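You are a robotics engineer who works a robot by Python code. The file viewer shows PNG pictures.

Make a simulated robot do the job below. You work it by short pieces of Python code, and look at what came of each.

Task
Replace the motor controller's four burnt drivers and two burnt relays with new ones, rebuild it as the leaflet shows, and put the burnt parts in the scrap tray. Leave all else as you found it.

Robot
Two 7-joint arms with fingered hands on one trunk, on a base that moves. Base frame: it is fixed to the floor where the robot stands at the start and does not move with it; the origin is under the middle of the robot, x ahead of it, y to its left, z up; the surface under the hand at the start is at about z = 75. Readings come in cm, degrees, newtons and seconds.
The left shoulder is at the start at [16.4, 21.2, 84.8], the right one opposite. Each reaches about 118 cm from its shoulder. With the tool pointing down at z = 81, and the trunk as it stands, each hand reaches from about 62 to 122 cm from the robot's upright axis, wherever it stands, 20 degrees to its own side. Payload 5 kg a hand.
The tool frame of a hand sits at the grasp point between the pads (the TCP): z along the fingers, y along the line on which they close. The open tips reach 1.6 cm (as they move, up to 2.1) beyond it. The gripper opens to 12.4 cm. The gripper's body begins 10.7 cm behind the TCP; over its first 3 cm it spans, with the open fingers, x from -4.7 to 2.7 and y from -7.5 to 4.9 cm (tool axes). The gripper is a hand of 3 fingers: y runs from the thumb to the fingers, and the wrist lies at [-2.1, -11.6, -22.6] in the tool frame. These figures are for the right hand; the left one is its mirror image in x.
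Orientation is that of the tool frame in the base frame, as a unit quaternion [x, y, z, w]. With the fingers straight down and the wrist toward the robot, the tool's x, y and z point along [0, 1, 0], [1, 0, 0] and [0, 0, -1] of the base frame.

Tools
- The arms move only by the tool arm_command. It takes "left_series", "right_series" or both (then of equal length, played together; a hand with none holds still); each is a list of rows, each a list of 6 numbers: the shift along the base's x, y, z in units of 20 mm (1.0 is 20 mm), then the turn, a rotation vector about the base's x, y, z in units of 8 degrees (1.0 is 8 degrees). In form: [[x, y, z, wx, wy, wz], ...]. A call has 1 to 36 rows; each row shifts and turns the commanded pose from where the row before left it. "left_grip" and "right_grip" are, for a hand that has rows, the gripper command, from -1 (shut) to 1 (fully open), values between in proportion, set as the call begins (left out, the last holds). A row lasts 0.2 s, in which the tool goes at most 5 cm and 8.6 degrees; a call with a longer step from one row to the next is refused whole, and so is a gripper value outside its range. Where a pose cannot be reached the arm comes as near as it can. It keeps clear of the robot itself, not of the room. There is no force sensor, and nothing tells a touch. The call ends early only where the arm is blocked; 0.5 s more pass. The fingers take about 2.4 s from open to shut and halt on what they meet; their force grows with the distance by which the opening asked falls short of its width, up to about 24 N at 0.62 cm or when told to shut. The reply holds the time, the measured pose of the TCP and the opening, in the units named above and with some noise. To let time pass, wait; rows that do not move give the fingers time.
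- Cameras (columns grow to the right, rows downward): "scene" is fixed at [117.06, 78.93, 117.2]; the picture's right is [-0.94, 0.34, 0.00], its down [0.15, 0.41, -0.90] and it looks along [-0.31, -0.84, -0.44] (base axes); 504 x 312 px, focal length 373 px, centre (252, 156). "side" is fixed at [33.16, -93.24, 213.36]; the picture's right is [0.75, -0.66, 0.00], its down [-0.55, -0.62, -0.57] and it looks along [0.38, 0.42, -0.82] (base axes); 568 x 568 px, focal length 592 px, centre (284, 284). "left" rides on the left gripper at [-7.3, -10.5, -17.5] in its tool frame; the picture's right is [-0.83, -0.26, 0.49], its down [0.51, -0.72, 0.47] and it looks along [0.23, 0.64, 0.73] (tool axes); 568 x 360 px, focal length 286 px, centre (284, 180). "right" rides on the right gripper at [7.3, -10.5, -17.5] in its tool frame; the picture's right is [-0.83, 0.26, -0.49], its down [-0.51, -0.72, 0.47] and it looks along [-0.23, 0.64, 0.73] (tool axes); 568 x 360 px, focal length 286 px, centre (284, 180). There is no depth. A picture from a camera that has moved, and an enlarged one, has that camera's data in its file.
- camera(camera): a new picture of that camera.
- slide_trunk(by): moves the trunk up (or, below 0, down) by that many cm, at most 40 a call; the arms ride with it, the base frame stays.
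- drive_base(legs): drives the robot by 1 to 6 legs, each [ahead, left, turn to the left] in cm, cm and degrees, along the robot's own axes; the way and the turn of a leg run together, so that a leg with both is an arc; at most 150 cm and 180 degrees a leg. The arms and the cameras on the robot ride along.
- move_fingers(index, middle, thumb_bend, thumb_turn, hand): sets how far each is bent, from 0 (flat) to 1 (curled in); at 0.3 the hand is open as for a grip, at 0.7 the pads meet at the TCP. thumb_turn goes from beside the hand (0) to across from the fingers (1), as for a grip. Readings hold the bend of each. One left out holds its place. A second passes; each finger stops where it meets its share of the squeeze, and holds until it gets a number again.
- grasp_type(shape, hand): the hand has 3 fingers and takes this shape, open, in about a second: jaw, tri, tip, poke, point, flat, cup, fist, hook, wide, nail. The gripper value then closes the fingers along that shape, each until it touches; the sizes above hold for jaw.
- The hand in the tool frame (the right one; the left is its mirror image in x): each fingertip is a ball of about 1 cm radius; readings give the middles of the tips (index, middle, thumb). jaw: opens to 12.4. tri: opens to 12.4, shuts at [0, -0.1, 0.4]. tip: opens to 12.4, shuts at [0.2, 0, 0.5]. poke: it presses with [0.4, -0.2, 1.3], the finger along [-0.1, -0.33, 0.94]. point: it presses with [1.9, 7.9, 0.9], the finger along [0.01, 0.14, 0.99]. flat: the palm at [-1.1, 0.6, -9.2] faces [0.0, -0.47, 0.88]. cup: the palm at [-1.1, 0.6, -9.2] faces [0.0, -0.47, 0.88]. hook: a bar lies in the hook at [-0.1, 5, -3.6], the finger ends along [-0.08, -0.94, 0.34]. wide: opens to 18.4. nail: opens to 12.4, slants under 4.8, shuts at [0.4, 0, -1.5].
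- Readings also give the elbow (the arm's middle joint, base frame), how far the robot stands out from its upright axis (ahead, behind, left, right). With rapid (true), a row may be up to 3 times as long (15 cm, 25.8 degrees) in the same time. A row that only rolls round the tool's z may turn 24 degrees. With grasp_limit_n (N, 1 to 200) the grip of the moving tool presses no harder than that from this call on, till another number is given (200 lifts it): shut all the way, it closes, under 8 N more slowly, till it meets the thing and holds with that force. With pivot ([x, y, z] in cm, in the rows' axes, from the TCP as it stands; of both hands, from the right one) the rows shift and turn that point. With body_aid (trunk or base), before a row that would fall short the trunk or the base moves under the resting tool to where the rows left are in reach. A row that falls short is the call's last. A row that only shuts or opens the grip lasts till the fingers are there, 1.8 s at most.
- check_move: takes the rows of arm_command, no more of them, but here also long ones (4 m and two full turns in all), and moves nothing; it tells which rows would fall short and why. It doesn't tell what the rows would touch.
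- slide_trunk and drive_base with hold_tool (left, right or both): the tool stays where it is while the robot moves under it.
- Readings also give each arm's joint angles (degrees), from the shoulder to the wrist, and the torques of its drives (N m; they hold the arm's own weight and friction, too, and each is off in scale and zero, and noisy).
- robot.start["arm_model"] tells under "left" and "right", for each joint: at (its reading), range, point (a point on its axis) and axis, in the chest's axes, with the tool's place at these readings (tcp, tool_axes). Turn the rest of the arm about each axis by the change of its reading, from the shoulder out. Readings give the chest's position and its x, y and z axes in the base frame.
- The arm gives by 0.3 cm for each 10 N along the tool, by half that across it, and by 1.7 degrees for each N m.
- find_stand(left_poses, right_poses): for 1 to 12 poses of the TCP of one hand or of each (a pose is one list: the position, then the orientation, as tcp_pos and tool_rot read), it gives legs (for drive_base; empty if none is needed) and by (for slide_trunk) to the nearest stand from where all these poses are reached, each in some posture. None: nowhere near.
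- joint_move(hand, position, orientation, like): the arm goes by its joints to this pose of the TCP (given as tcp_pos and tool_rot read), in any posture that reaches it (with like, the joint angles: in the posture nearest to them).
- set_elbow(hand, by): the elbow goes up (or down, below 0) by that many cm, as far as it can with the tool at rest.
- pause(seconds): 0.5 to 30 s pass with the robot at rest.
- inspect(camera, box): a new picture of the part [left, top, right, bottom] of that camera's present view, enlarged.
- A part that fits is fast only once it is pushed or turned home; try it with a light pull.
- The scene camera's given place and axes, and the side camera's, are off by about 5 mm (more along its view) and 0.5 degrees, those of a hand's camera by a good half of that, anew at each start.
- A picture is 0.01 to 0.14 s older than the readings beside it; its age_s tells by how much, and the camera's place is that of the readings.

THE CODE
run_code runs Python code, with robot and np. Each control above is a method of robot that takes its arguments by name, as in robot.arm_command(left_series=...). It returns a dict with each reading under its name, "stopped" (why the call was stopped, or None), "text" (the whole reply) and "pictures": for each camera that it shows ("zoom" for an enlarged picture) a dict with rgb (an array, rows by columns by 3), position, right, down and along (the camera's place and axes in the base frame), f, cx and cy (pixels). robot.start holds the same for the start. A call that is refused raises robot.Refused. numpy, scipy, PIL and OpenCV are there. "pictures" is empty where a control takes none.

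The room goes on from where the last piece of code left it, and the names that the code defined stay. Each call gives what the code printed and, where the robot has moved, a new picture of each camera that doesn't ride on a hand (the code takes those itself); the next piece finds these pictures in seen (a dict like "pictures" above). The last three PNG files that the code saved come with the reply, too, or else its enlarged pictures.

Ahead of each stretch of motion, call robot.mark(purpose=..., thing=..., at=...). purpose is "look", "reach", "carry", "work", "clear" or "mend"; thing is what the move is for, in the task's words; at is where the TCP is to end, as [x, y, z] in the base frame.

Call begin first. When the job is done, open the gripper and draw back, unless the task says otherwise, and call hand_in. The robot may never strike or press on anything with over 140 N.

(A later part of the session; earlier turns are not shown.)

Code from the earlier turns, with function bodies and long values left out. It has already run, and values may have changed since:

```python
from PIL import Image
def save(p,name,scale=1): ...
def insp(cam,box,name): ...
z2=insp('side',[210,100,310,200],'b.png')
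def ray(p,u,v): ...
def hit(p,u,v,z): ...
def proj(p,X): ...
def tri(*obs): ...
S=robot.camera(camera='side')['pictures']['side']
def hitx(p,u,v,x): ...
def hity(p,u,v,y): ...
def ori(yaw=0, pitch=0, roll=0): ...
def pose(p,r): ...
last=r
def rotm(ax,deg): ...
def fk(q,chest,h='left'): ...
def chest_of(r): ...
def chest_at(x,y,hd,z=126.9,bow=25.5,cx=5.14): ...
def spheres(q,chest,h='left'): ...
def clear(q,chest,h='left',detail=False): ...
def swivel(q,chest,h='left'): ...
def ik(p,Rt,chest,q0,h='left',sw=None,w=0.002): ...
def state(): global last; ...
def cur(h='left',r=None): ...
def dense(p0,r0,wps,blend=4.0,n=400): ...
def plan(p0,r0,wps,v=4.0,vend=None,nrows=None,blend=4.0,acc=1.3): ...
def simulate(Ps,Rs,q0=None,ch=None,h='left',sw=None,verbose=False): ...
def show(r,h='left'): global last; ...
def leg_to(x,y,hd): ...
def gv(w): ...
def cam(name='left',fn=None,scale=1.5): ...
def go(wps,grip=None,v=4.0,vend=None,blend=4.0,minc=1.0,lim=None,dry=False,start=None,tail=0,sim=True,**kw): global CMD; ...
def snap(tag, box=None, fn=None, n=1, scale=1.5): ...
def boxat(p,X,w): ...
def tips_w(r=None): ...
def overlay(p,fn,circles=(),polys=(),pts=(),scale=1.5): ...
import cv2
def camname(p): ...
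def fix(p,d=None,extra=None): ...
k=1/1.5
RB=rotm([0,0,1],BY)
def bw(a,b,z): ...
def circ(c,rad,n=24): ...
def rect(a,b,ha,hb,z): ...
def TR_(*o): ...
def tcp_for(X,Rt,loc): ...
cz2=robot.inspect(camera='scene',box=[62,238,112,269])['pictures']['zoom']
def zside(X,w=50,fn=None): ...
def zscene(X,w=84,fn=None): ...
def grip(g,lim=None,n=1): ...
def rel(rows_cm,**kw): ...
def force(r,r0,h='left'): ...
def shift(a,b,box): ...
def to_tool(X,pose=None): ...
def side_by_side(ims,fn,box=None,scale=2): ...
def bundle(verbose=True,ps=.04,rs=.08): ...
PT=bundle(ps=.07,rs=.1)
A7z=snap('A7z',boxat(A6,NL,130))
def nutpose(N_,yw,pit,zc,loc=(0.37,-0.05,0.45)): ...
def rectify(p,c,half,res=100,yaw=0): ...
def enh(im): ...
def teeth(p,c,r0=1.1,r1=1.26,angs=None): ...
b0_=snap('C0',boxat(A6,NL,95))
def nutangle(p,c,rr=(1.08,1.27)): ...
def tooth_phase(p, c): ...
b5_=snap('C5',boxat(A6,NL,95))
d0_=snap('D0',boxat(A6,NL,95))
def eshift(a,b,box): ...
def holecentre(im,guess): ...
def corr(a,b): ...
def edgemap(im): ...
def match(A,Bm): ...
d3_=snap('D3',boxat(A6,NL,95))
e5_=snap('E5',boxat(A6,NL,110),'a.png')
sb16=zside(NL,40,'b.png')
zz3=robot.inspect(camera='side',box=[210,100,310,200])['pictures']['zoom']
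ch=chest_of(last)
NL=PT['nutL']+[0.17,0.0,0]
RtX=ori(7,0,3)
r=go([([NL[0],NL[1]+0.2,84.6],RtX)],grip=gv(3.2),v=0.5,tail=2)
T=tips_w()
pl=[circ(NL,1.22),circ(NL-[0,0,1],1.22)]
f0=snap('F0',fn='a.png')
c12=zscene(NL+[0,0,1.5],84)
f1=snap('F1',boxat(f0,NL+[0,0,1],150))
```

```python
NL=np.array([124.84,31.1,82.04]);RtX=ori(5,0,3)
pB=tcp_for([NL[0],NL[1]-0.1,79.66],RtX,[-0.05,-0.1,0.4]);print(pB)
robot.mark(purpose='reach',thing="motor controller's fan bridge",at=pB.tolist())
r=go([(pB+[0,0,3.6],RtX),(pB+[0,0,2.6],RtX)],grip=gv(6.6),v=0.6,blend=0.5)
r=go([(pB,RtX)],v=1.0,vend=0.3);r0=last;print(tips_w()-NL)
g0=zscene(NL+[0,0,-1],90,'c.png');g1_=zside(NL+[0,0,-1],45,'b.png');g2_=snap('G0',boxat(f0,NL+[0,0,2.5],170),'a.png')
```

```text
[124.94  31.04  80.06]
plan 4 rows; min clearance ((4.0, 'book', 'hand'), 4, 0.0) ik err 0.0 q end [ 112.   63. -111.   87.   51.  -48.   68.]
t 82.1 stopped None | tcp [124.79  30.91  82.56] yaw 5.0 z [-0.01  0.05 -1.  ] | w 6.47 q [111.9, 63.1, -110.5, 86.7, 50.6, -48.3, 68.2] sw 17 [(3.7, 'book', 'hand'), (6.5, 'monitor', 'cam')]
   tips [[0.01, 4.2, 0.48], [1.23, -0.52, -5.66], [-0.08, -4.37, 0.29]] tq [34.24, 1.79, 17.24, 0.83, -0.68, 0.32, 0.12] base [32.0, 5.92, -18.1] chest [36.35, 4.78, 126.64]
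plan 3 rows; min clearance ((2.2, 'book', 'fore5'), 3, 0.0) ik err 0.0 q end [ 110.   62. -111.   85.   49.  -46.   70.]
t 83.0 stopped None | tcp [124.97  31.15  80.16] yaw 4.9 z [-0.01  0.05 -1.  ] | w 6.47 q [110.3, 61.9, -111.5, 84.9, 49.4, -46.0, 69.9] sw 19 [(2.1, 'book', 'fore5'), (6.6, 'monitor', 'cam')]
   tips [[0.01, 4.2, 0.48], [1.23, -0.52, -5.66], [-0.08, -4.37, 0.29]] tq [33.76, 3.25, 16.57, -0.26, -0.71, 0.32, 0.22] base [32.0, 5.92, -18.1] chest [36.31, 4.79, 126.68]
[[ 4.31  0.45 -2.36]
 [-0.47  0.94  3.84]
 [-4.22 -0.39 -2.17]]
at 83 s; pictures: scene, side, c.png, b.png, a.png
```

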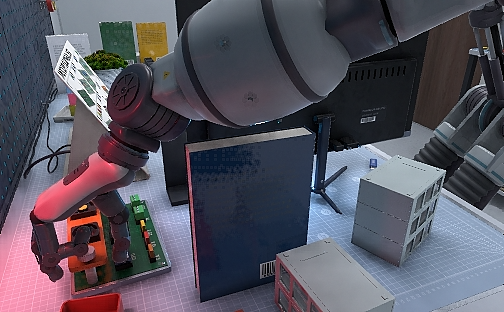

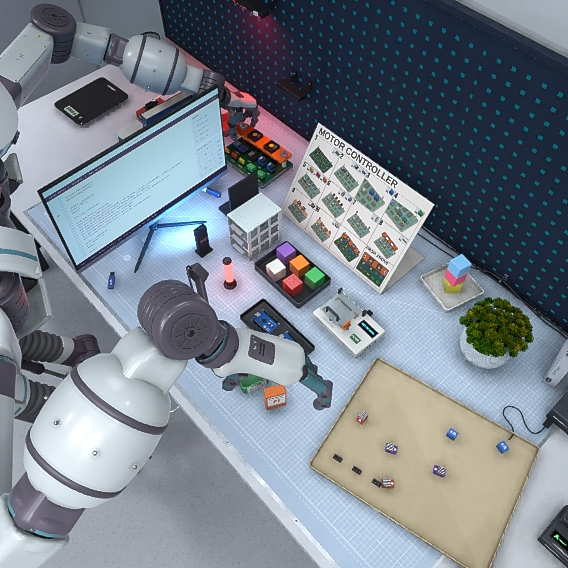

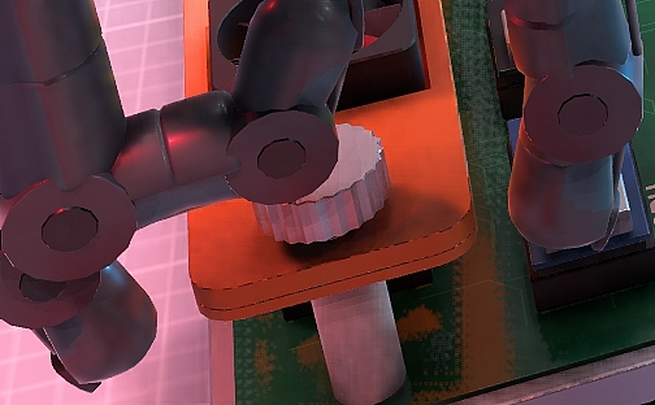

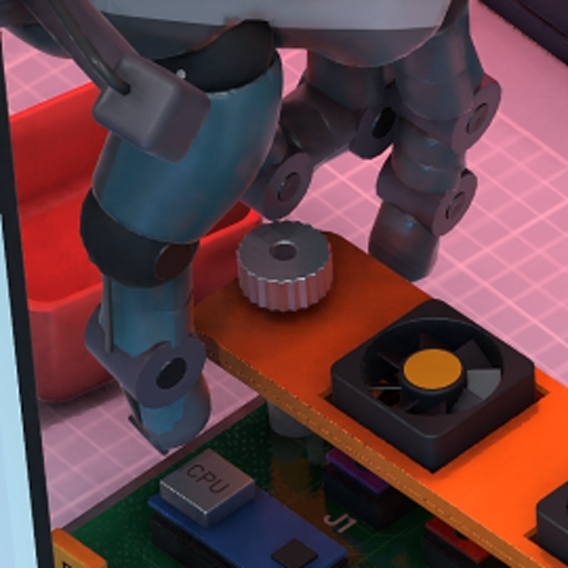

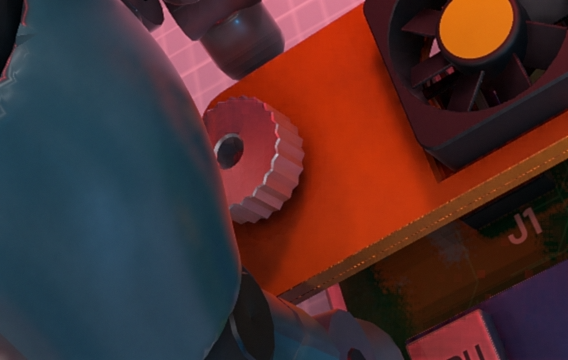

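```python
robot.mark(purpose='work',thing="motor controller's left nut",at=(pB+[0,0,1]).tolist())
r=grip(-1,lim=200,n=3);print(tips_w()-NL,force(r,r0))
SB=[float(x) for x in (lambda u,v:[u-22.5,v-22.5,u+22.5,v+22.5])(*proj(fix(S),NL+[0,0,-1]))]
def sview(fn=None):
    p=robot.inspect(camera='side',box=SB)['pictures']['zoom']
    if fn:save(p,fn)
    return p
def report(p):print('nut',eshift(g1_,p,(236,222,335,312)),'fan',eshift(g1_,p,(380,330,490,420)),'cpu',eshift(g1_,p,(160,470,330,555)),'spacer',eshift(g1_,p,(262,412,330,445)))
h1=sview();report(h1)
r=rel([[0,0,0.3],[0,0,0.3]]);print(tips_w()-NL,force(r,r0))
h2=sview('b.png');report(h2);g3=zscene(NL+[0,0,-1],90,'c.png')
```

```text
t 84.7 stopped None | tcp [125.    31.24  79.95] yaw 5.1 z [-0.01  0.05 -1.  ] | w 2.89 q [110.2, 61.9, -111.5, 84.8, 49.4, -46.0, 70.0] sw 19 [(2.0, 'book', 'fore5'), (6.8, 'monitor', 'cam')]
   tips [[-0.13, 2.7, 0.8], [1.23, -0.37, -5.63], [0.02, -3.36, 0.49]] tq [34.77, 0.49, 17.62, 2.57, -0.43, 0.69, 0.07] base [32.0, 5.92, -18.1] chest [36.48, 4.75, 126.73]
[[ 2.85  0.29 -2.9 ]
 [-0.27  1.05  3.6 ]
 [-3.19 -0.11 -2.57]] [-3.18 -2.39  2.91]
nut [0.02 0.02 0.98] fan [-0.11  0.24  0.99] cpu [-0.01 -0.    0.98] spacer [-0.31  0.4   0.95]
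t 85.6 stopped None | tcp [125.01  31.49  80.05] yaw 5.4 z [-0.01  0.05 -1.  ] | w 2.66 q [110.2, 62.1, -111.3, 85.1, 49.1, -46.4, 70.4] sw 19 [(2.1, 'book', 'fore5'), (6.8, 'monitor', 'cam')]
   tips [[-0.62, 1.91, 0.5], [1.3, -0.42, -6.44], [-0.14, -2.75, 0.26]] tq [42.55, -0.72, 23.68, 1.22, -1.08, 1.5, 0.28] base [31.99, 5.92, -18.1] chest [36.52, 4.8, 126.73]
[[ 2.13 -0.02 -2.52]
 [-0.34  1.32  4.51]
 [-2.56  0.01 -2.26]] [-1.04 -3.55 12.01]
nut [-8.   -4.15  0.03] fan [ 8.   -8.    0.16] cpu [-5.01 -1.17  0.18] spacer [ 2.56 -2.53  0.15]
at 87 s; pictures: scene, side, b.png, c.png
```

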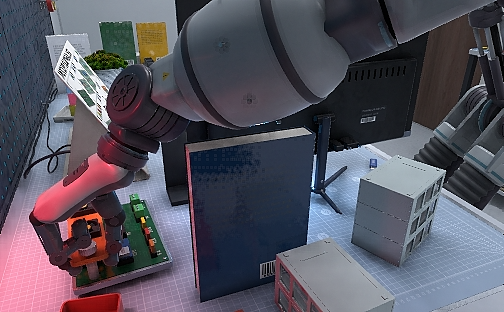

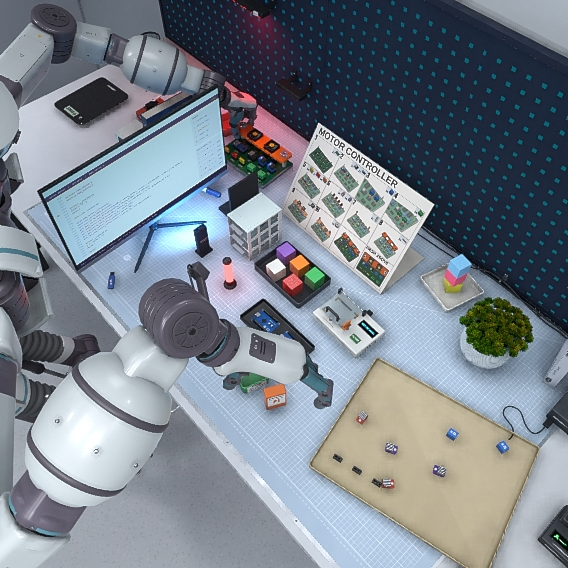

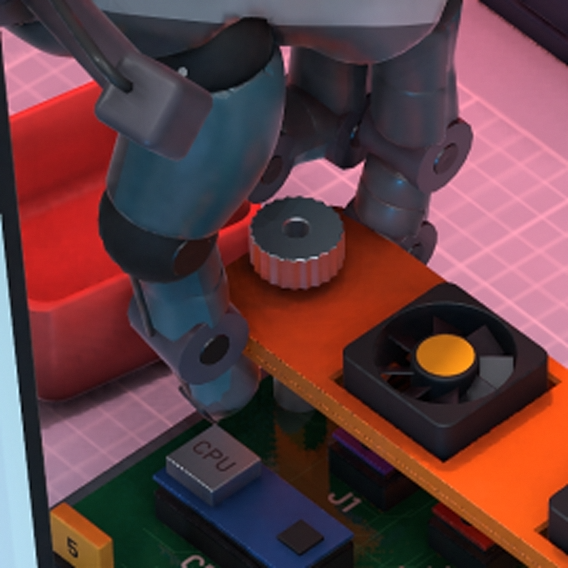

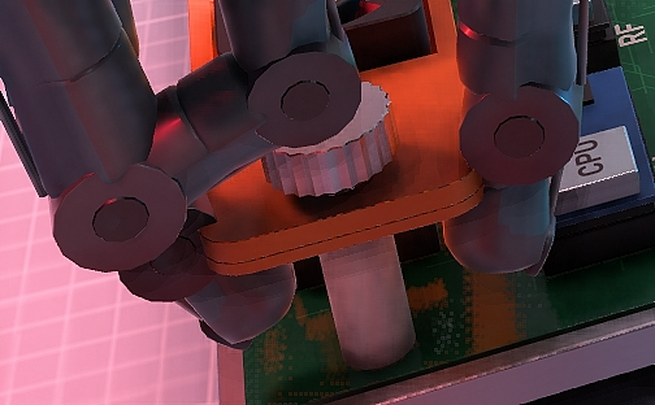

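```python
robot.mark(purpose='mend',thing='motor controller',at=(pB+[0,0,-0.7]).tolist())
r=rel([[0,-0.05,-0.25]]*5);print(tips_w()-NL,force(r,r0))
h3=sview('b.png');report(h3);g4=zscene(NL+[0,0,-1],90,'c.png')
```

```text
t 89.0 stopped None | tcp [125.11  31.15  78.97] yaw 5.4 z [-0.01  0.05 -1.  ] | w 2.33 q [109.0, 61.5, -111.0, 84.2, 48.6, -45.6, 70.9] sw 19 [(1.2, 'book', 'fore5'), (6.8, 'monitor', 'cam')]
   tips [[-0.17, 1.7, 0.46], [1.15, -0.26, -6.97], [-0.14, -2.85, 0.43]] tq [40.62, -2.46, 21.85, 3.67, -0.7, 1.9, 0.36] base [32.0, 5.92, -18.1] chest [36.53, 4.8, 126.74]
[[ 1.98  0.06 -3.54]
 [-0.06  0.84  3.95]
 [-2.56 -0.33 -3.5 ]] [-1.57 -5.98  8.77]
nut [3.2  5.29 0.86] fan [6.07 2.88 0.97] cpu [4.55 5.82 0.92] spacer [3.14 4.95 0.9 ]
at 89 s; pictures: scene, side, b.png, c.png
```

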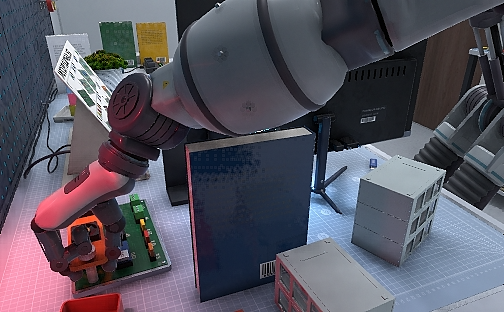

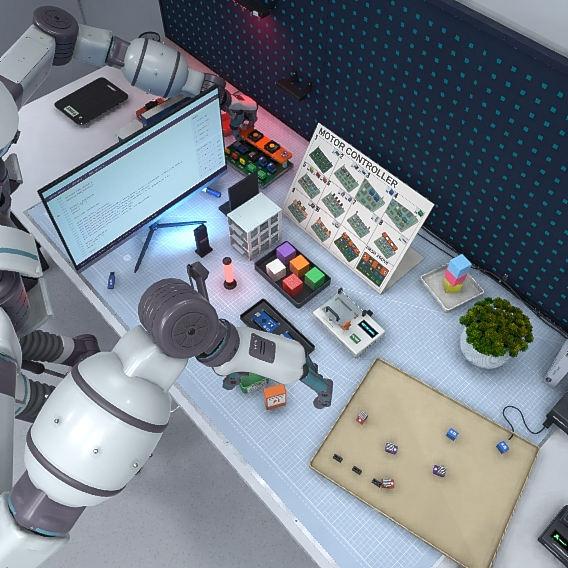

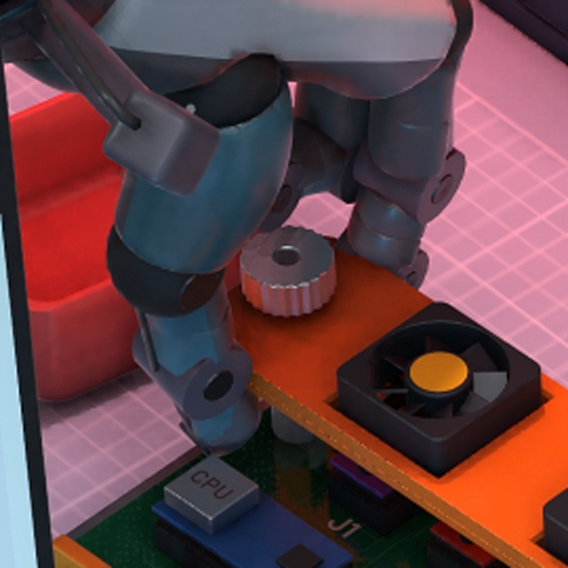

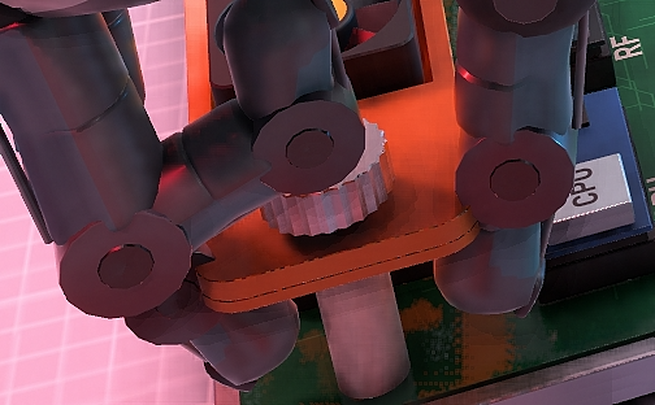

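```python
robot.mark(purpose='clear',thing="motor controller's fan bridge",at=[125,31.3,84.5])
r=rel([[0,0.15,0],[0,0.15,0],[0,0,0],[0,0,0.1],[0,0,0.3],[0,0,0.5],[0,0,0.7],[0,0,1],[0,0,1.2],[0,0,1.0],[0,0,0.5]],left_grip=gv(6.8));print(tips_w()-NL,force(r,r0))
h4=sview('b.png');report(h4)
f3=snap('F3',fn='a.png');cz8=robot.inspect(camera='scene',box=[62,238,112,269])['pictures']['zoom'];side_by_side([cz2,cz8],'c.png',(60,20,504,312),1.5)
```

```text
t 91.5 stopped None | tcp [124.94  31.18  84.62] yaw 4.9 z [-0.01  0.05 -1.  ] | w 6.87 q [114.2, 64.0, -110.6, 87.9, 51.9, -49.5, 66.9] sw 16 [(4.6, 'book', 'hand'), (5.9, 'lamp1', 'hand')]
   tips [[-0.01, 4.22, 0.41], [1.29, -0.34, -5.65], [0.08, -4.54, 0.35]] tq [33.46, 0.57, 17.86, 0.7, -0.62, 0.33, 0.05] base [32.0, 5.92, -18.1] chest [36.45, 4.71, 126.55]
[[ 4.3   0.45  2.17]
 [-0.32  1.05  8.29]
 [-4.43 -0.21  2.24]] [-1.34 -0.92  1.23]
nut [2.79 5.58 0.9 ] fan [6.79 2.83 0.97] cpu [3.97 6.05 0.95] spacer [4.16 4.94 0.91]
at 92 s; pictures: scene, side, b.png, a.png, c.png
```

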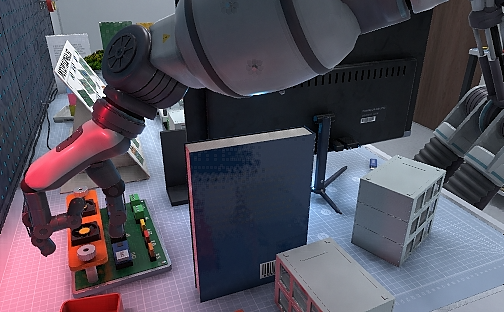

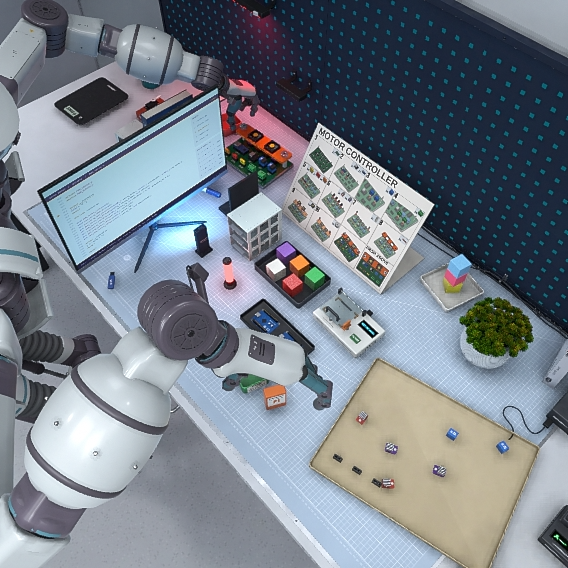

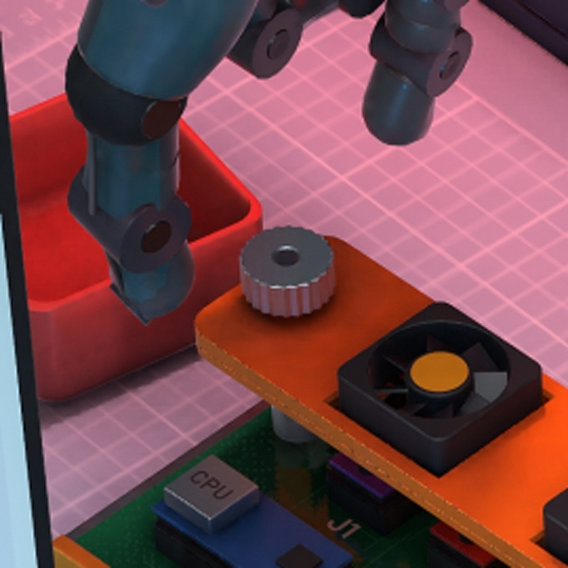

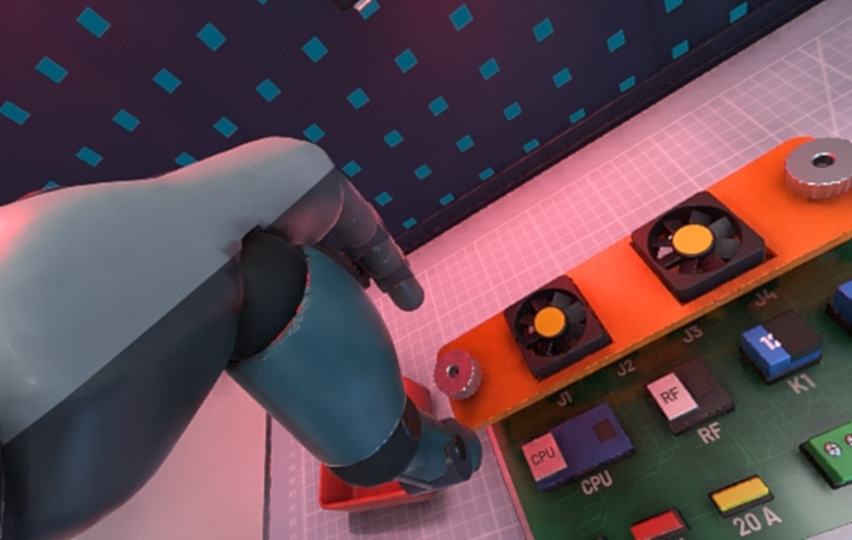

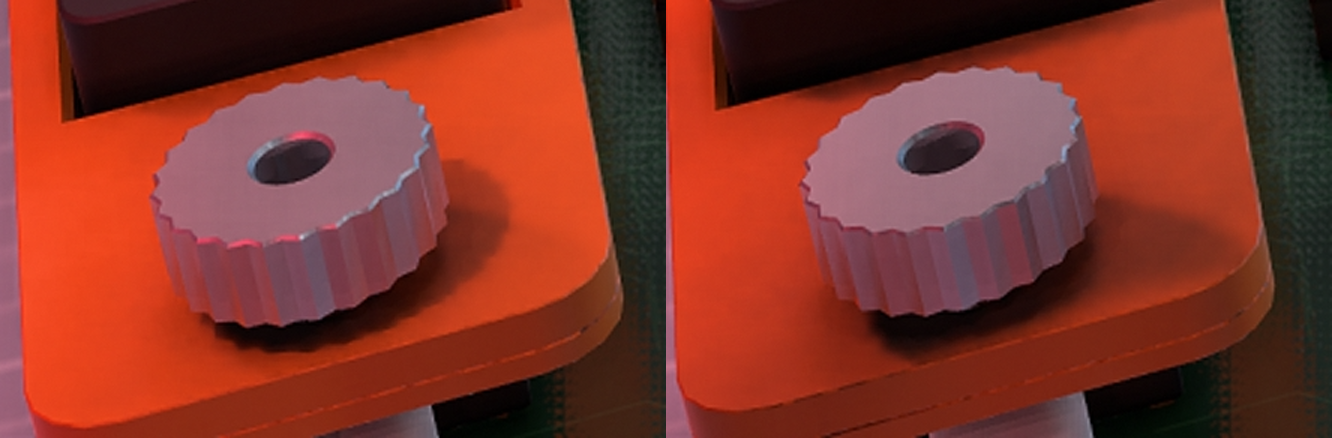

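```python
def wrench(q,dt,c):
    pts,axs,tp,TRm=fk(np.array(q),chest_of(last))
    J=np.array([np.concatenate([np.cross(axs[i],(c-pts[i])/100),[axs[i][2]]]) for i in range(7)])
    w=1/np.array([1.5,1.5,1.0,0.8,.15,.15,.08]);x=np.linalg.lstsq(J*w[:,None],np.array(dt)*w,rcond=None)[0]
    sd=np.sqrt(np.diag(np.linalg.inv((J*w[:,None]).T@(J*w[:,None]))));return x,sd,(J@x-dt)
c=np.array([124.7,31.1,81.8])
print(wrench([100.6,54.9,-94.4,49.9,137.3,-67.0,-91.2],np.array([39.76,4.2,15.49,-2.51,1.77,2.49,-0.23])-[35.5,6.5,13,0.3,1.27,-0.25,0.15],c))
print(wrench([101.9,57.4,-96.8,54.8,137.7,-60.2,-84.8],np.array([36.53,11.55,13.21,-5.86,-0.5,2.68,-0.43])-[35,6.5,13,0.,1.1,-0.25,0.15],c))
print(wrench([100.2,54.5,-93.9,49.5,136.0,-67.6,-91.1],np.array([38.27,7.85,13.59,-0.52,1.28,0.67,0.08])-[35.5,6.5,13,0.3,1.27,-0.25,0.15],c))
print(wrench([100.6,54.8,-94.7,48.5,140.4,-68.6,-94.0],np.array([47.16,8.72,20.05,-0.96,3.0,0.27,0.27])-[36.5,6.5,13,0.3,1.27,-0.3,0.15],c))
print(wrench([95.9,55.7,-87.4,48.2,140.8,-69.4,-95.0],np.array([44.69,12.78,18.46,0.26,3.04,0.35,0.25])-[34,9,12.5,0.3,1.3,-0.3,0.15],c))
print(wrench([110.2,62.1,-111.3,85.1,49.1,-46.4,70.4],np.array([42.55,-0.72,23.68,1.22,-1.08,1.5,0.28])-[33.7,1.5,17.2,0.4,-0.66,0.32,0.15],c))
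def eshift2(a,b,box,m=20):
    l,t,r_,bt=box;A=edgemap(np.asarray(a['rgb']))[t:bt,l:r_];Bm=edgemap(np.asarray(b['rgb']))[t-m:bt+m,l-m:r_+m];s,q_=match(A,Bm);return np.round([*(s-m),q_],2)
print('hole',eshift2(cz2,cz8,(220,100,290,150)),'bridge corner',eshift2(cz2,cz8,(400,170,480,275)),'corner2',eshift2(cz2,cz8,(65,240,140,290)),'pocket',eshift2(cz2,cz8,(85,70,130,110)))
g5=zscene(NL+[0,0,-3],100,'a.png');g6=zside([126.3,12.4,79.5],30,'b.png');g7=snap('G7',[500,70,568,150],'c.png')
```

```text
(array([10.72, -1.88,  0.27,  0.08]), array([0.55, 0.89, 1.37, 0.1 ]), array([ 0.66,  0.42,  0.78,  1.16, -0.1 ,  0.02,  0.02]))
(array([11.15,  5.86, -2.75,  0.05]), array([0.56, 0.9 , 1.4 , 0.1 ]), array([ 0.28, -0.45,  0.19,  0.05, -0.03, -0.01,  0.01]))
(array([3.48, 0.68, 1.1 , 0.08]), array([0.56, 0.88, 1.37, 0.1 ]), array([-0.61, -0.68,  0.61, -0.38, -0.01, -0.02,  0.  ]))
(array([ 2.97,  0.89, 13.86,  0.16]), array([0.55, 0.9 , 1.34, 0.1 ]), array([ 0.67, -0.23, -0.57, -0.06,  0.  , -0.  ,  0.  ]))
(array([ 2.96,  1.08, 12.56,  0.19]), array([0.56, 0.96, 1.26, 0.1 ]), array([-0.35, -1.35,  0.18, -0.93,  0.02, -0.03, -0.  ]))
(array([-0.46, -3.01, 11.29, -0.1 ]), array([1.58, 0.56, 2.07, 0.09]), array([-0.31, -0.03, -0.09,  0.48, -0.06, -0.02,  0.01]))
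hole [-10.7   -6.68   0.92] bridge corner [-9.97 -8.41  0.89] corner2 [-8.75 -7.31  0.95] pocket [-8.34 -8.15  0.96]
at 92 s; pictures: a.png, b.png, c.png
```

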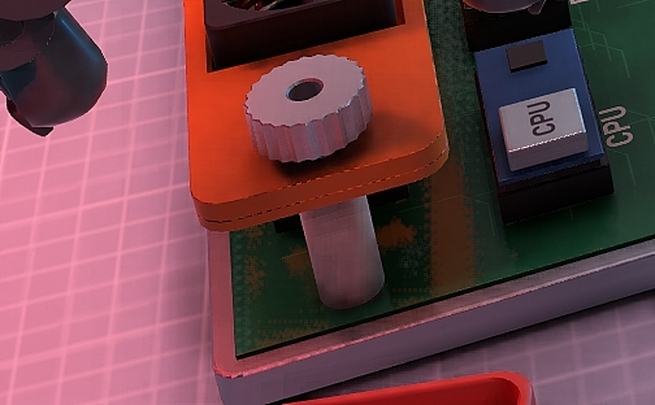

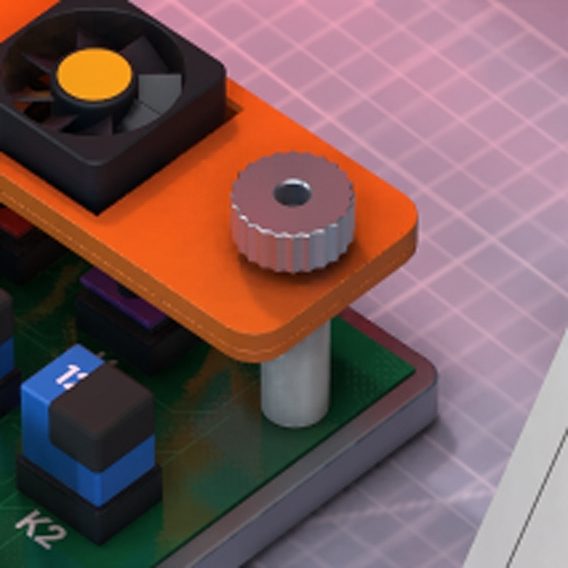

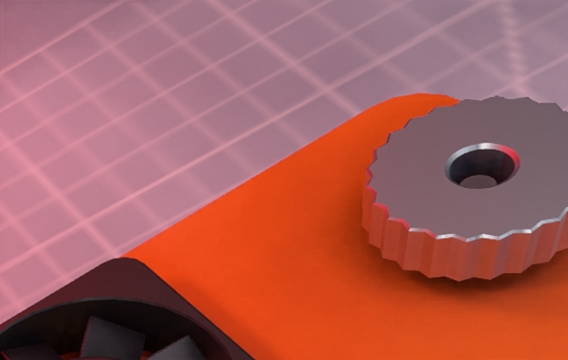

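```python
g8=snap('G8',boxat(f3,NL,80),'a.png')
im=rectify(fix(g8),NL,1.7,130);hc=holecentre(im,(243,228));print(hc);Image.fromarray(im).save('b.png')
print(TR_((h4,286,256),(g5,305/1.3,89/1.3)))
ch=chest_of(last)
def npose(N_,yw,zc=81.92,pit=0,rl=3,loc=(-0.07,-0.08,0.42)):
    Rt=ori(yw,pit,rl);return (tcp_for([N_[0],N_[1],zc],Rt,loc),Rt)
NLn=np.array([124.78,30.9,82.04])
for rl in (3,8):
    out=[];q=np.array(last['left_joint angles'])
    for yw in range(-50,71,10):
        p,Rt=npose(NLn,yw,rl=rl);q,e=ik(p,Rt,ch,q,sw=17);c=clear(q,ch,detail=True)[0];out.append('%d:%.1f %s/%s%s'%(yw,c[0],c[1][:4],c[2],' X' if e>.1 else ''))
    print(rl,' | '.join(out),q.round(0))
```

```text
(np.float64(238.0), np.float64(227.5))
(array([124.8 ,  30.92,  82.1 ]), [0.02, 0.02])
3 -50:0.2 book/cam | -40:2.3 book/cam | -30:2.7 book/wrist | -20:2.2 book/wrist | -10:2.4 book/wrist | 0:3.2 book/wrist | 10:4.3 book/hand | 20:5.3 book/fore5 | 30:5.6 moni/wrist | 40:5.0 moni/wrist | 50:5.1 moni/wrist | 60:5.8 lamp/cam | 70:3.6 lamp/cam [ 111.   49. -109.   74.   61.  -87.  119.]
8 -50:0.8 book/cam | -40:2.8 book/wrist | -30:2.2 book/wrist | -20:2.4 book/wrist | -10:3.2 book/wrist | 0:4.5 book/fore5 | 10:5.3 book/fore5 | 20:5.6 moni/wrist | 30:5.0 moni/wrist | 40:5.1 moni/wrist | 50:5.9 moni/fore5 | 60:4.5 lamp/cam | 70:2.1 lamp/cam [ 110.   46. -108.   69.   63.  -90.  114.]
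at 92 s; pictures: a.png, b.png
```

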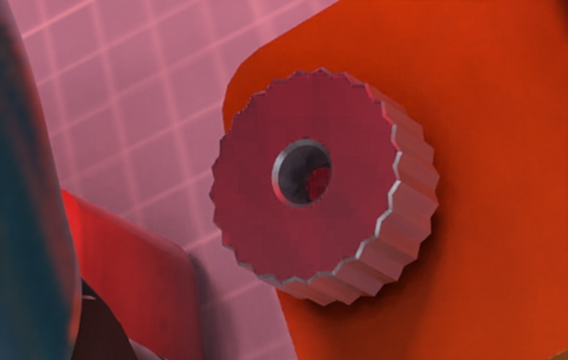

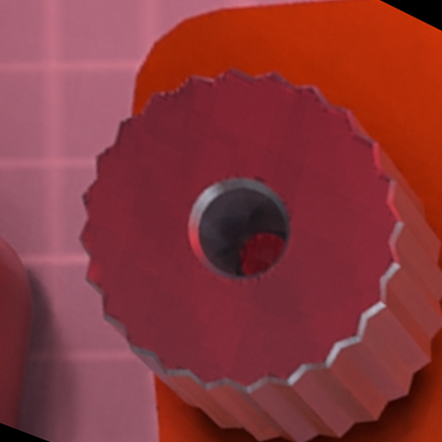

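```python
NL=np.array([124.79,30.95,82.06])
robot.mark(purpose='reach',thing="motor controller's left nut",at=npose(NL,-25)[0].tolist())
r=go([npose(NL,-18,84.0),npose(NL,-25,83.0),npose(NL,-25,81.9)],grip=gv(3.2),v=1.8,vend=0.3,blend=1.0);r0=last;print(tips_w()-NL)
def nutlook(N_,p=None,fn=None):
    p=p or snap('N',boxat(snap('full'),N_,95));im=rectify(fix(p),N_,1.7,130)
    g=cv2.GaussianBlur(im.astype(np.float32),(0,0),1.2);m=np.sqrt(np.sqrt((cv2.Sobel(g,cv2.CV_32F,1,0)**2+cv2.Sobel(g,cv2.CV_32F,0,1)**2).sum(2)))
    a=np.linspace(0,2*np.pi,90);best=(0,0,0)
    for dx in range(-45,46,2):
        for dy in range(-45,46,2):
            s=cv2.remap(m,(221+dx+50*np.cos(a)).astype(np.float32)[None],(221+dy+50*np.sin(a)).astype(np.float32)[None],cv2.INTER_LINEAR).mean()
            if s>best[0]:best=(s,221+dx,221+dy)
    c_=holecentre(im,best[1:]);a=np.arange(0,360,0.5);sc=[]
    for ph in np.arange(0,15,0.25):
        t=((a-ph)%15)/15;rad=159.5-11*np.minimum(t,1-t)*2
        v=cv2.remap(m,(c_[0]+rad*np.cos(np.radians(a))).astype(np.float32)[None],(c_[1]-rad*np.sin(np.radians(a))).astype(np.float32)[None],cv2.INTER_LINEAR);sc.append(v.mean())
    sc=np.array(sc);ph=sc.argmax()*0.25
    print('hole offset (x,y)',np.round([-(c_[1]-221)/130,-(c_[0]-221)/130],3),'tooth phase',ph,'contrast %.2f'%((sc.max()-sc.min())/sc.mean()))
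    if fn:Image.fromarray(im).save(fn)
    return p,im,ph
for p_ in (A7z,b0_,b5_,d0_,d3_,g8):nutlook(NL,p_)
n0=nutlook(NL,fn='a.png');c14=zscene(NL,70,'c.png');s14=zside(NL,40,'b.png')
```

```text
plan 10 rows; min clearance ((2.3, 'book', 'wrist'), 10, 0.0) ik err 0.0 q end [ 113.   65. -113.   82.   75.  -30.   21.]
t 93.9 stopped None | tcp [124.94  31.11  82.44] yaw -25.0 z [ 0.02  0.05 -1.  ] | w 3.17 q [111.9, 65.0, -111.7, 81.8, 75.2, -30.0, 20.9] sw 19 [(2.5, 'book', 'wrist'), (5.8, 'lamp1', 'hand')]
   tips [[-0.21, 2.65, 0.42], [1.29, -0.34, -5.65], [0.02, -2.65, 0.33]] tq [31.21, 0.11, 16.23, 0.39, 0.09, 0.86, -0.05] base [32.0, 5.92, -18.1] chest [36.37, 4.69, 126.97]
[[ 2.47 -1.13 -0.05]
 [ 0.25  1.2   6.09]
 [-2.24  1.31  0.05]]
hole offset (x,y) [-0.21  0.09] tooth phase 4.75 contrast 0.41
hole offset (x,y) [-0.26  0.2 ] tooth phase 6.75 contrast 0.40
hole offset (x,y) [-0.04  0.16] tooth phase 11.25 contrast 0.44
hole offset (x,y) [-0.07  0.01] tooth phase 11.25 contrast 0.41
hole offset (x,y) [-0.15  0.32] tooth phase 2.0 contrast 0.20
hole offset (x,y) [-0.01  0.01] tooth phase 2.75 contrast 0.48
hole offset (x,y) [-0.1  -0.06] tooth phase 2.75 contrast 0.47
at 94 s; pictures: scene, side, a.png, c.png, b.png
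```

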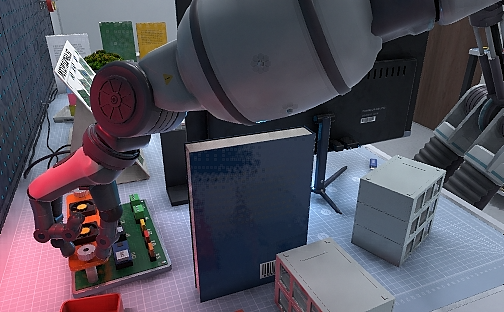

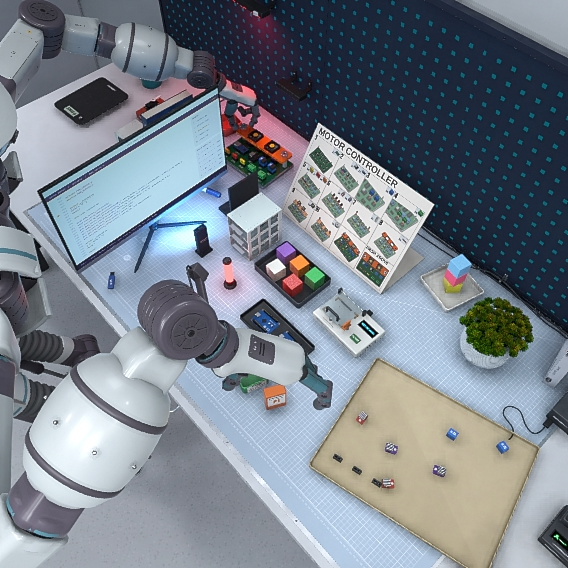

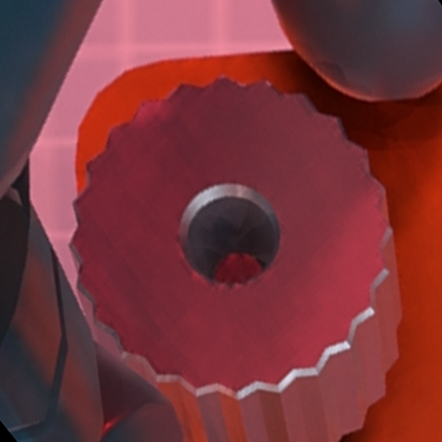

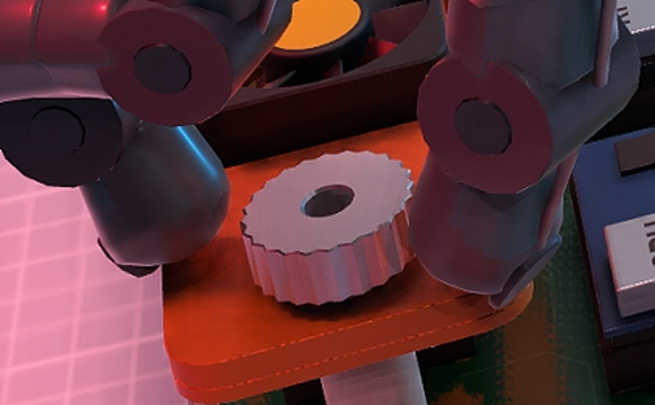

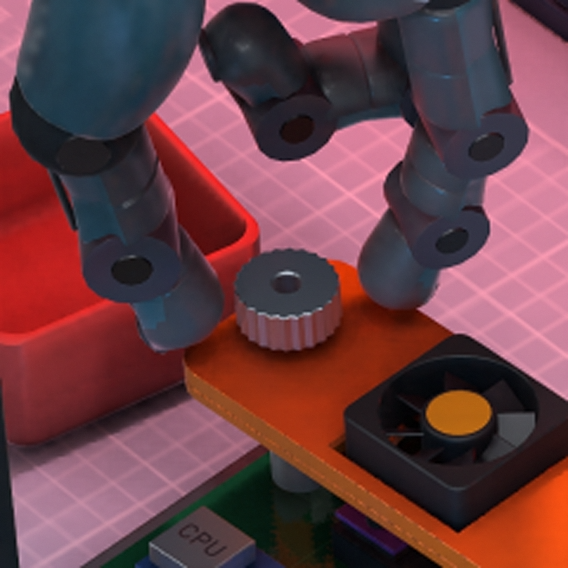

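```python
robot.mark(purpose='work',thing="motor controller's left nut",at=npose(NL,55)[0].tolist())
ax=cur()[1].apply([1,0,0])*-2.5
r=rel([[-0.15,-0.13,-0.14,*ax]],left_grip=gv(2.8));r0=last
r=grip(-1,lim=22,n=3);print(tips_w()-NL,force(r,r0));nutlook(NL)
for i in range(2):
    pv=(np.array([NL[0],NL[1],cur()[0][2]])-cur()[0]).tolist()
    r=rel([[0,0,0,0,0,3.5]]*2,pivot=pv);print(tips_w()-NL,wrench(last['left_joint angles'],np.array(last['left_joint torques'])-r0['left_joint torques'],NL)[0]);n1_=nutlook(NL,fn='a.png')
c14=zscene(NL,70,'c.png');s14=zside(NL,40,'b.png')
```

```text
t 94.7 stopped None | tcp [124.78  30.91  82.36] yaw -25.1 z [ 0.07  0.03 -1.  ] | w 2.66 q [114.3, 66.1, -114.7, 83.9, 71.7, -26.7, 25.2] sw 20 [(1.3, 'book', 'wrist'), (6.4, 'lamp1', 'hand')]
   tips [[-0.26, 2.13, 0.58], [1.24, -0.39, -5.72], [0.0, -2.36, 0.31]] tq [30.33, -1.47, 16.26, 0.51, 0.08, 0.97, 0.26] base [32.0, 5.92, -18.1] chest [36.43, 4.64, 126.48]
t 96.6 stopped None | tcp [124.82  30.86  82.32] yaw -25.0 z [ 0.06  0.03 -1.  ] | w 2.14 q [114.4, 65.9, -114.7, 83.7, 72.4, -27.1, 24.6] sw 20 [(1.5, 'book', 'wrist'), (6.2, 'lamp1', 'hand')]
   tips [[-0.27, 1.65, 0.39], [1.21, -0.05, -6.68], [0.14, -2.19, 0.38]] tq [29.58, 0.5, 15.53, -0.08, 0.16, 0.8, 0.1] base [32.0, 5.92, -18.1] chest [36.45, 4.66, 126.49]
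[[ 1.43 -1.02 -0.08]
 [ 0.11  0.83  6.99]
 [-1.87  0.97 -0.2 ]] [-0.69  1.18  0.03]
hole offset (x,y) [-0.03 -0.05] tooth phase 2.5 contrast 0.41
t 97.7 stopped None | tcp [124.87  30.8   82.39] yaw -18.4 z [ 0.06  0.04 -1.  ] | w 2.13 q [113.3, 65.9, -113.1, 85.5, 61.9, -30.9, 39.1] sw 19 [(1.2, 'book', 'wrist'), (6.3, 'lamp1', 'hand')]
   tips [[-0.27, 1.65, 0.39], [1.23, -0.31, -7.04], [0.5, -2.31, 0.35]] tq [31.4, 2.31, 15.49, -0.71, -0.27, 0.51, 0.24] base [32.0, 5.92, -18.1] chest [36.45, 4.65, 126.48]
[[ 1.58 -0.91 -0.01]
 [-0.21  0.85  7.41]
 [-1.93  1.07 -0.09]] [-0.11  2.84  1.48  0.11]
hole offset (x,y) [ 0.1  -0.12] tooth phase 2.5 contrast 0.39
t 98.6 stopped None | tcp [124.74  30.82  82.35] yaw -11.8 z [ 0.06  0.04 -1.  ] | w 2.02 q [112.0, 65.8, -111.2, 86.8, 54.2, -35.6, 50.9] sw 18 [(1.4, 'book', 'wrist'), (6.4, 'lamp1', 'hand')]
   tips [[-0.32, 1.8, 0.44], [1.23, -0.31, -7.04], [0.58, -2.17, 0.29]] tq [31.59, 2.37, 16.42, 0.47, -0.07, 0.24, 0.43] base [32.0, 5.92, -18.1] chest [36.44, 4.64, 126.49]
[[ 1.67 -0.79 -0.08]
 [-0.5   0.82  7.37]
 [-2.04  0.89 -0.07]] [-2.94  2.88  4.17  0.33]
hole offset (x,y) [0.09 0.12] tooth phase 3.25 contrast 0.38
at 99 s; pictures: scene, side, a.png, c.png, b.png
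```

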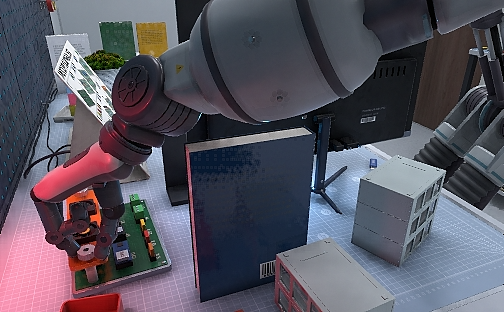

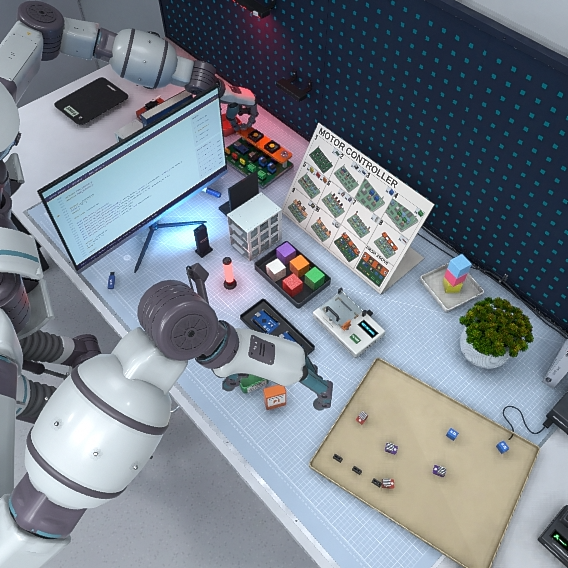

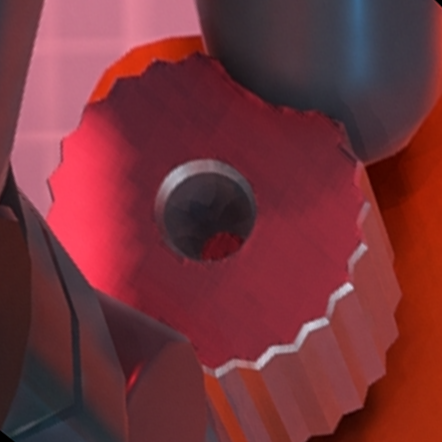

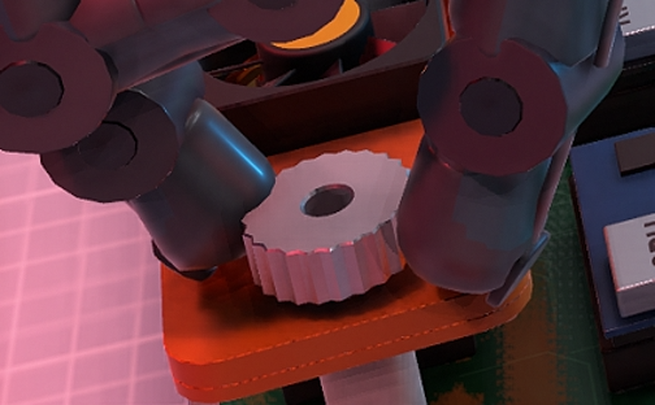

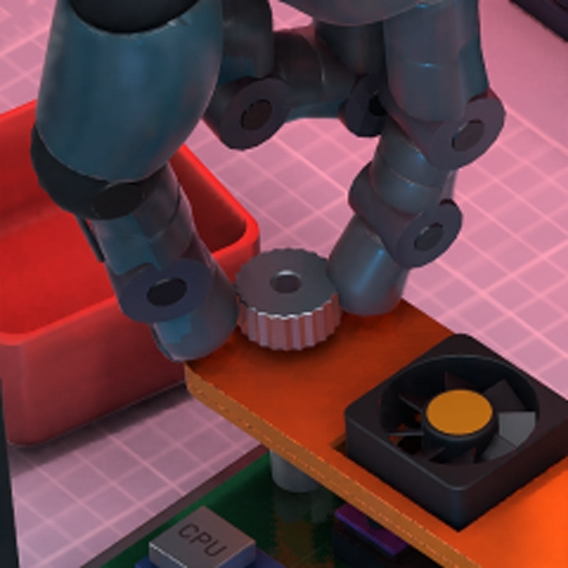

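```python
for i in range(2):
    pv=(np.array([NL[0],NL[1],cur()[0][2]])-cur()[0]).tolist()
    r=rel([[0,0,0,0,0,3.5]]*2,pivot=pv);print(tips_w()-NL,wrench(last['left_joint angles'],np.array(last['left_joint torques'])-r0['left_joint torques'],NL)[0]);n1_=nutlook(NL,fn='a.png')
c14=zscene(NL,70,'c.png');s14=zside(NL,40,'b.png')
```

```text
t 99.5 stopped None | tcp [124.96  31.06  82.37] yaw -4.4 z [ 0.05  0.06 -1.  ] | w 2.0 q [110.9, 65.2, -109.5, 87.8, 49.2, -41.4, 60.7] sw 17 [(2.1, 'book', 'wrist'), (5.8, 'monitor', 'cam')]
   tips [[-0.32, 1.8, 0.44], [1.23, -0.31, -7.04], [0.77, -2.18, 0.37]] tq [30.15, 0.93, 15.6, 1.97, -0.14, 0.33, 0.51] base [32.0, 5.92, -18.1] chest [36.48, 4.66, 126.49]
[[ 1.96 -0.32 -0.07]
 [-0.38  0.97  7.39]
 [-1.93  1.06 -0.11]] [-1.59  1.64  1.9   0.35]
hole offset (x,y) [-0.08  0.09] tooth phase 3.5 contrast 0.45
t 100.4 stopped None | tcp [125.    31.01  82.36] yaw 2.4 z [ 0.04  0.06 -1.  ] | w 2.0 q [110.2, 64.0, -109.2, 88.0, 46.2, -46.1, 68.9] sw 17 [(3.1, 'book', 'hand'), (5.5, 'monitor', 'cam')]
   tips [[-0.27, 1.68, 0.36], [1.23, -0.31, -7.04], [1.08, -2.06, 0.14]] tq [30.28, 3.59, 16.45, 1.1, -0.2, 0.13, 0.4] base [32.0, 5.91, -18.1] chest [36.3, 4.65, 126.86]
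[[ 1.91 -0.12  0.  ]
 [-0.45  0.86  7.38]
 [-1.89  1.06  0.13]] [-2.52  2.77  3.87  0.3 ]
hole offset (x,y) [-0.06  0.02] tooth phase 3.75 contrast 0.54
at 100 s; pictures: scene, side, a.png, c.png, b.png
```

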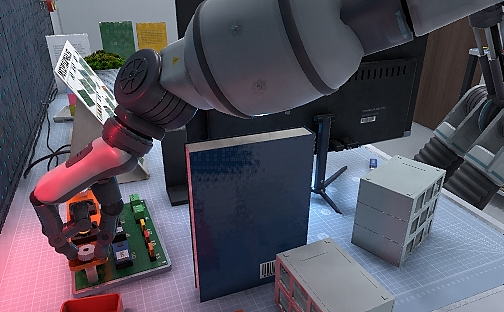

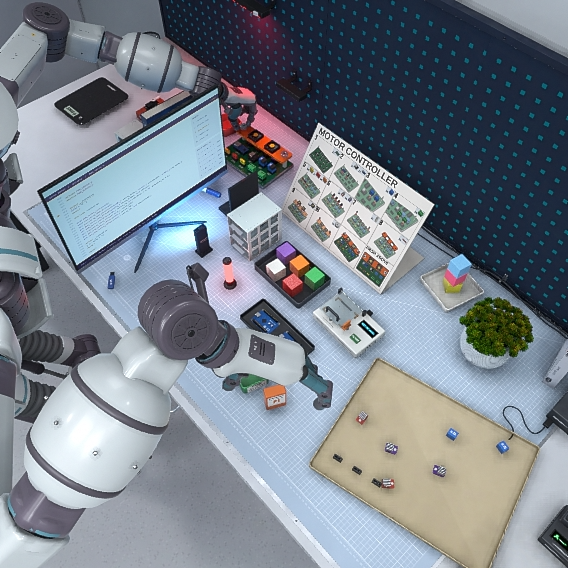

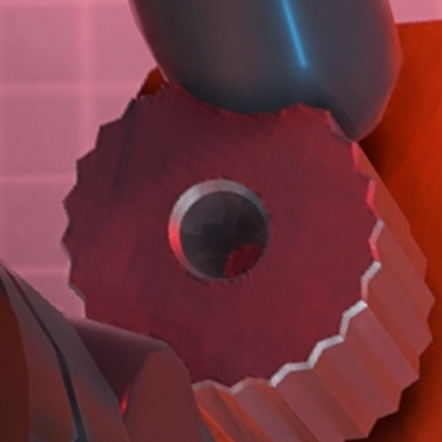

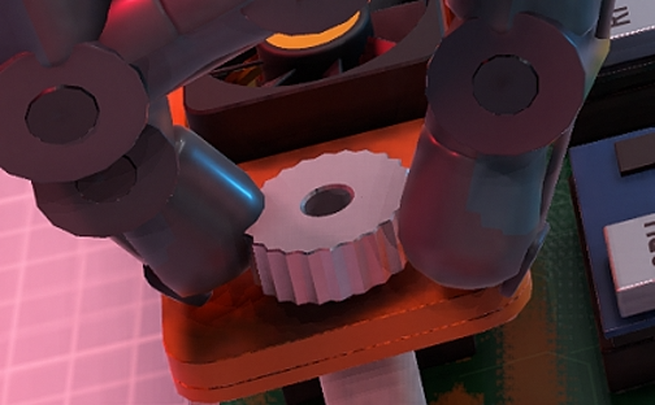

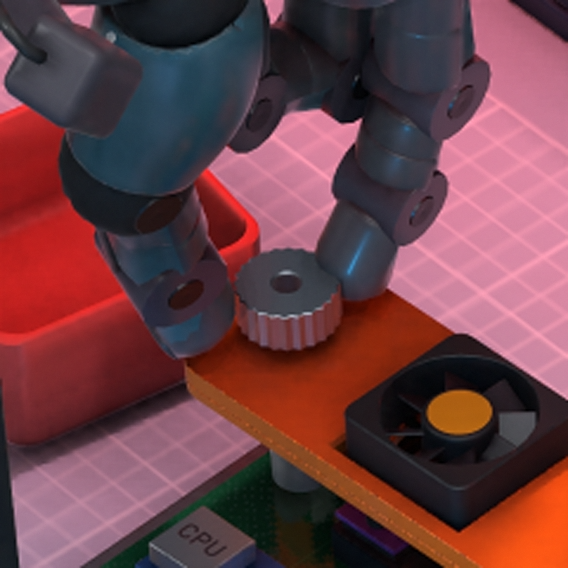

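```python
for i in range(2):
    pv=(np.array([NL[0],NL[1],cur()[0][2]])-cur()[0]).tolist()
    r=rel([[0,0,0,0,0,-3.0]]*2,pivot=pv);print(tips_w()-NL,wrench(last['left_joint angles'],np.array(last['left_joint torques'])-r0['left_joint torques'],NL)[0]);n1_=nutlook(NL,fn='a.png')
c14=zscene(NL,70,'c.png');s14=zside(NL,40,'b.png')
```

```text
t 101.3 stopped None | tcp [124.87  30.99  82.41] yaw -3.2 z [ 0.04  0.06 -1.  ] | w 1.99 q [110.5, 64.7, -109.5, 87.4, 49.1, -42.1, 61.9] sw 17 [(2.5, 'book', 'wrist'), (5.7, 'monitor', 'cam')]
   tips [[-0.27, 1.77, 0.38], [1.23, -0.31, -7.04], [0.84, -1.86, 0.12]] tq [31.77, -0.54, 17.16, 2.27, -0.21, 0.76, 0.15] base [32.0, 5.92, -18.1] chest [36.28, 4.68, 126.87]
[[ 1.85 -0.31  0.02]
 [-0.45  0.89  7.43]
 [-1.73  0.99  0.21]] [-2.86  1.19  4.61 -0.13]
hole offset (x,y) [-0.11 -0.07] tooth phase 3.75 contrast 0.46
t 102.0 stopped None | tcp [124.8   31.05  82.47] yaw -8.8 z [ 0.05  0.05 -1.  ] | w 2.07 q [110.7, 65.5, -109.9, 86.8, 52.2, -37.8, 54.4] sw 17 [(1.8, 'book', 'wrist'), (6.2, 'monitor', 'cam')]
   tips [[-0.15, 1.85, 0.42], [1.23, -0.31, -7.04], [0.62, -1.95, 0.21]] tq [29.7, 0.47, 15.24, 2.95, 0.22, 0.86, 0.36] base [31.99, 5.92, -18.1] chest [36.25, 4.68, 126.87]
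[[ 1.83 -0.31  0.06]
 [-0.47  1.02  7.49]
 [-1.81  1.02  0.15]] [-2.64 -0.26  1.01  0.08]
hole offset (x,y) [0.09 0.03] tooth phase 3.75 contrast 0.41
at 102 s; pictures: scene, side, a.png, c.png, b.png
```

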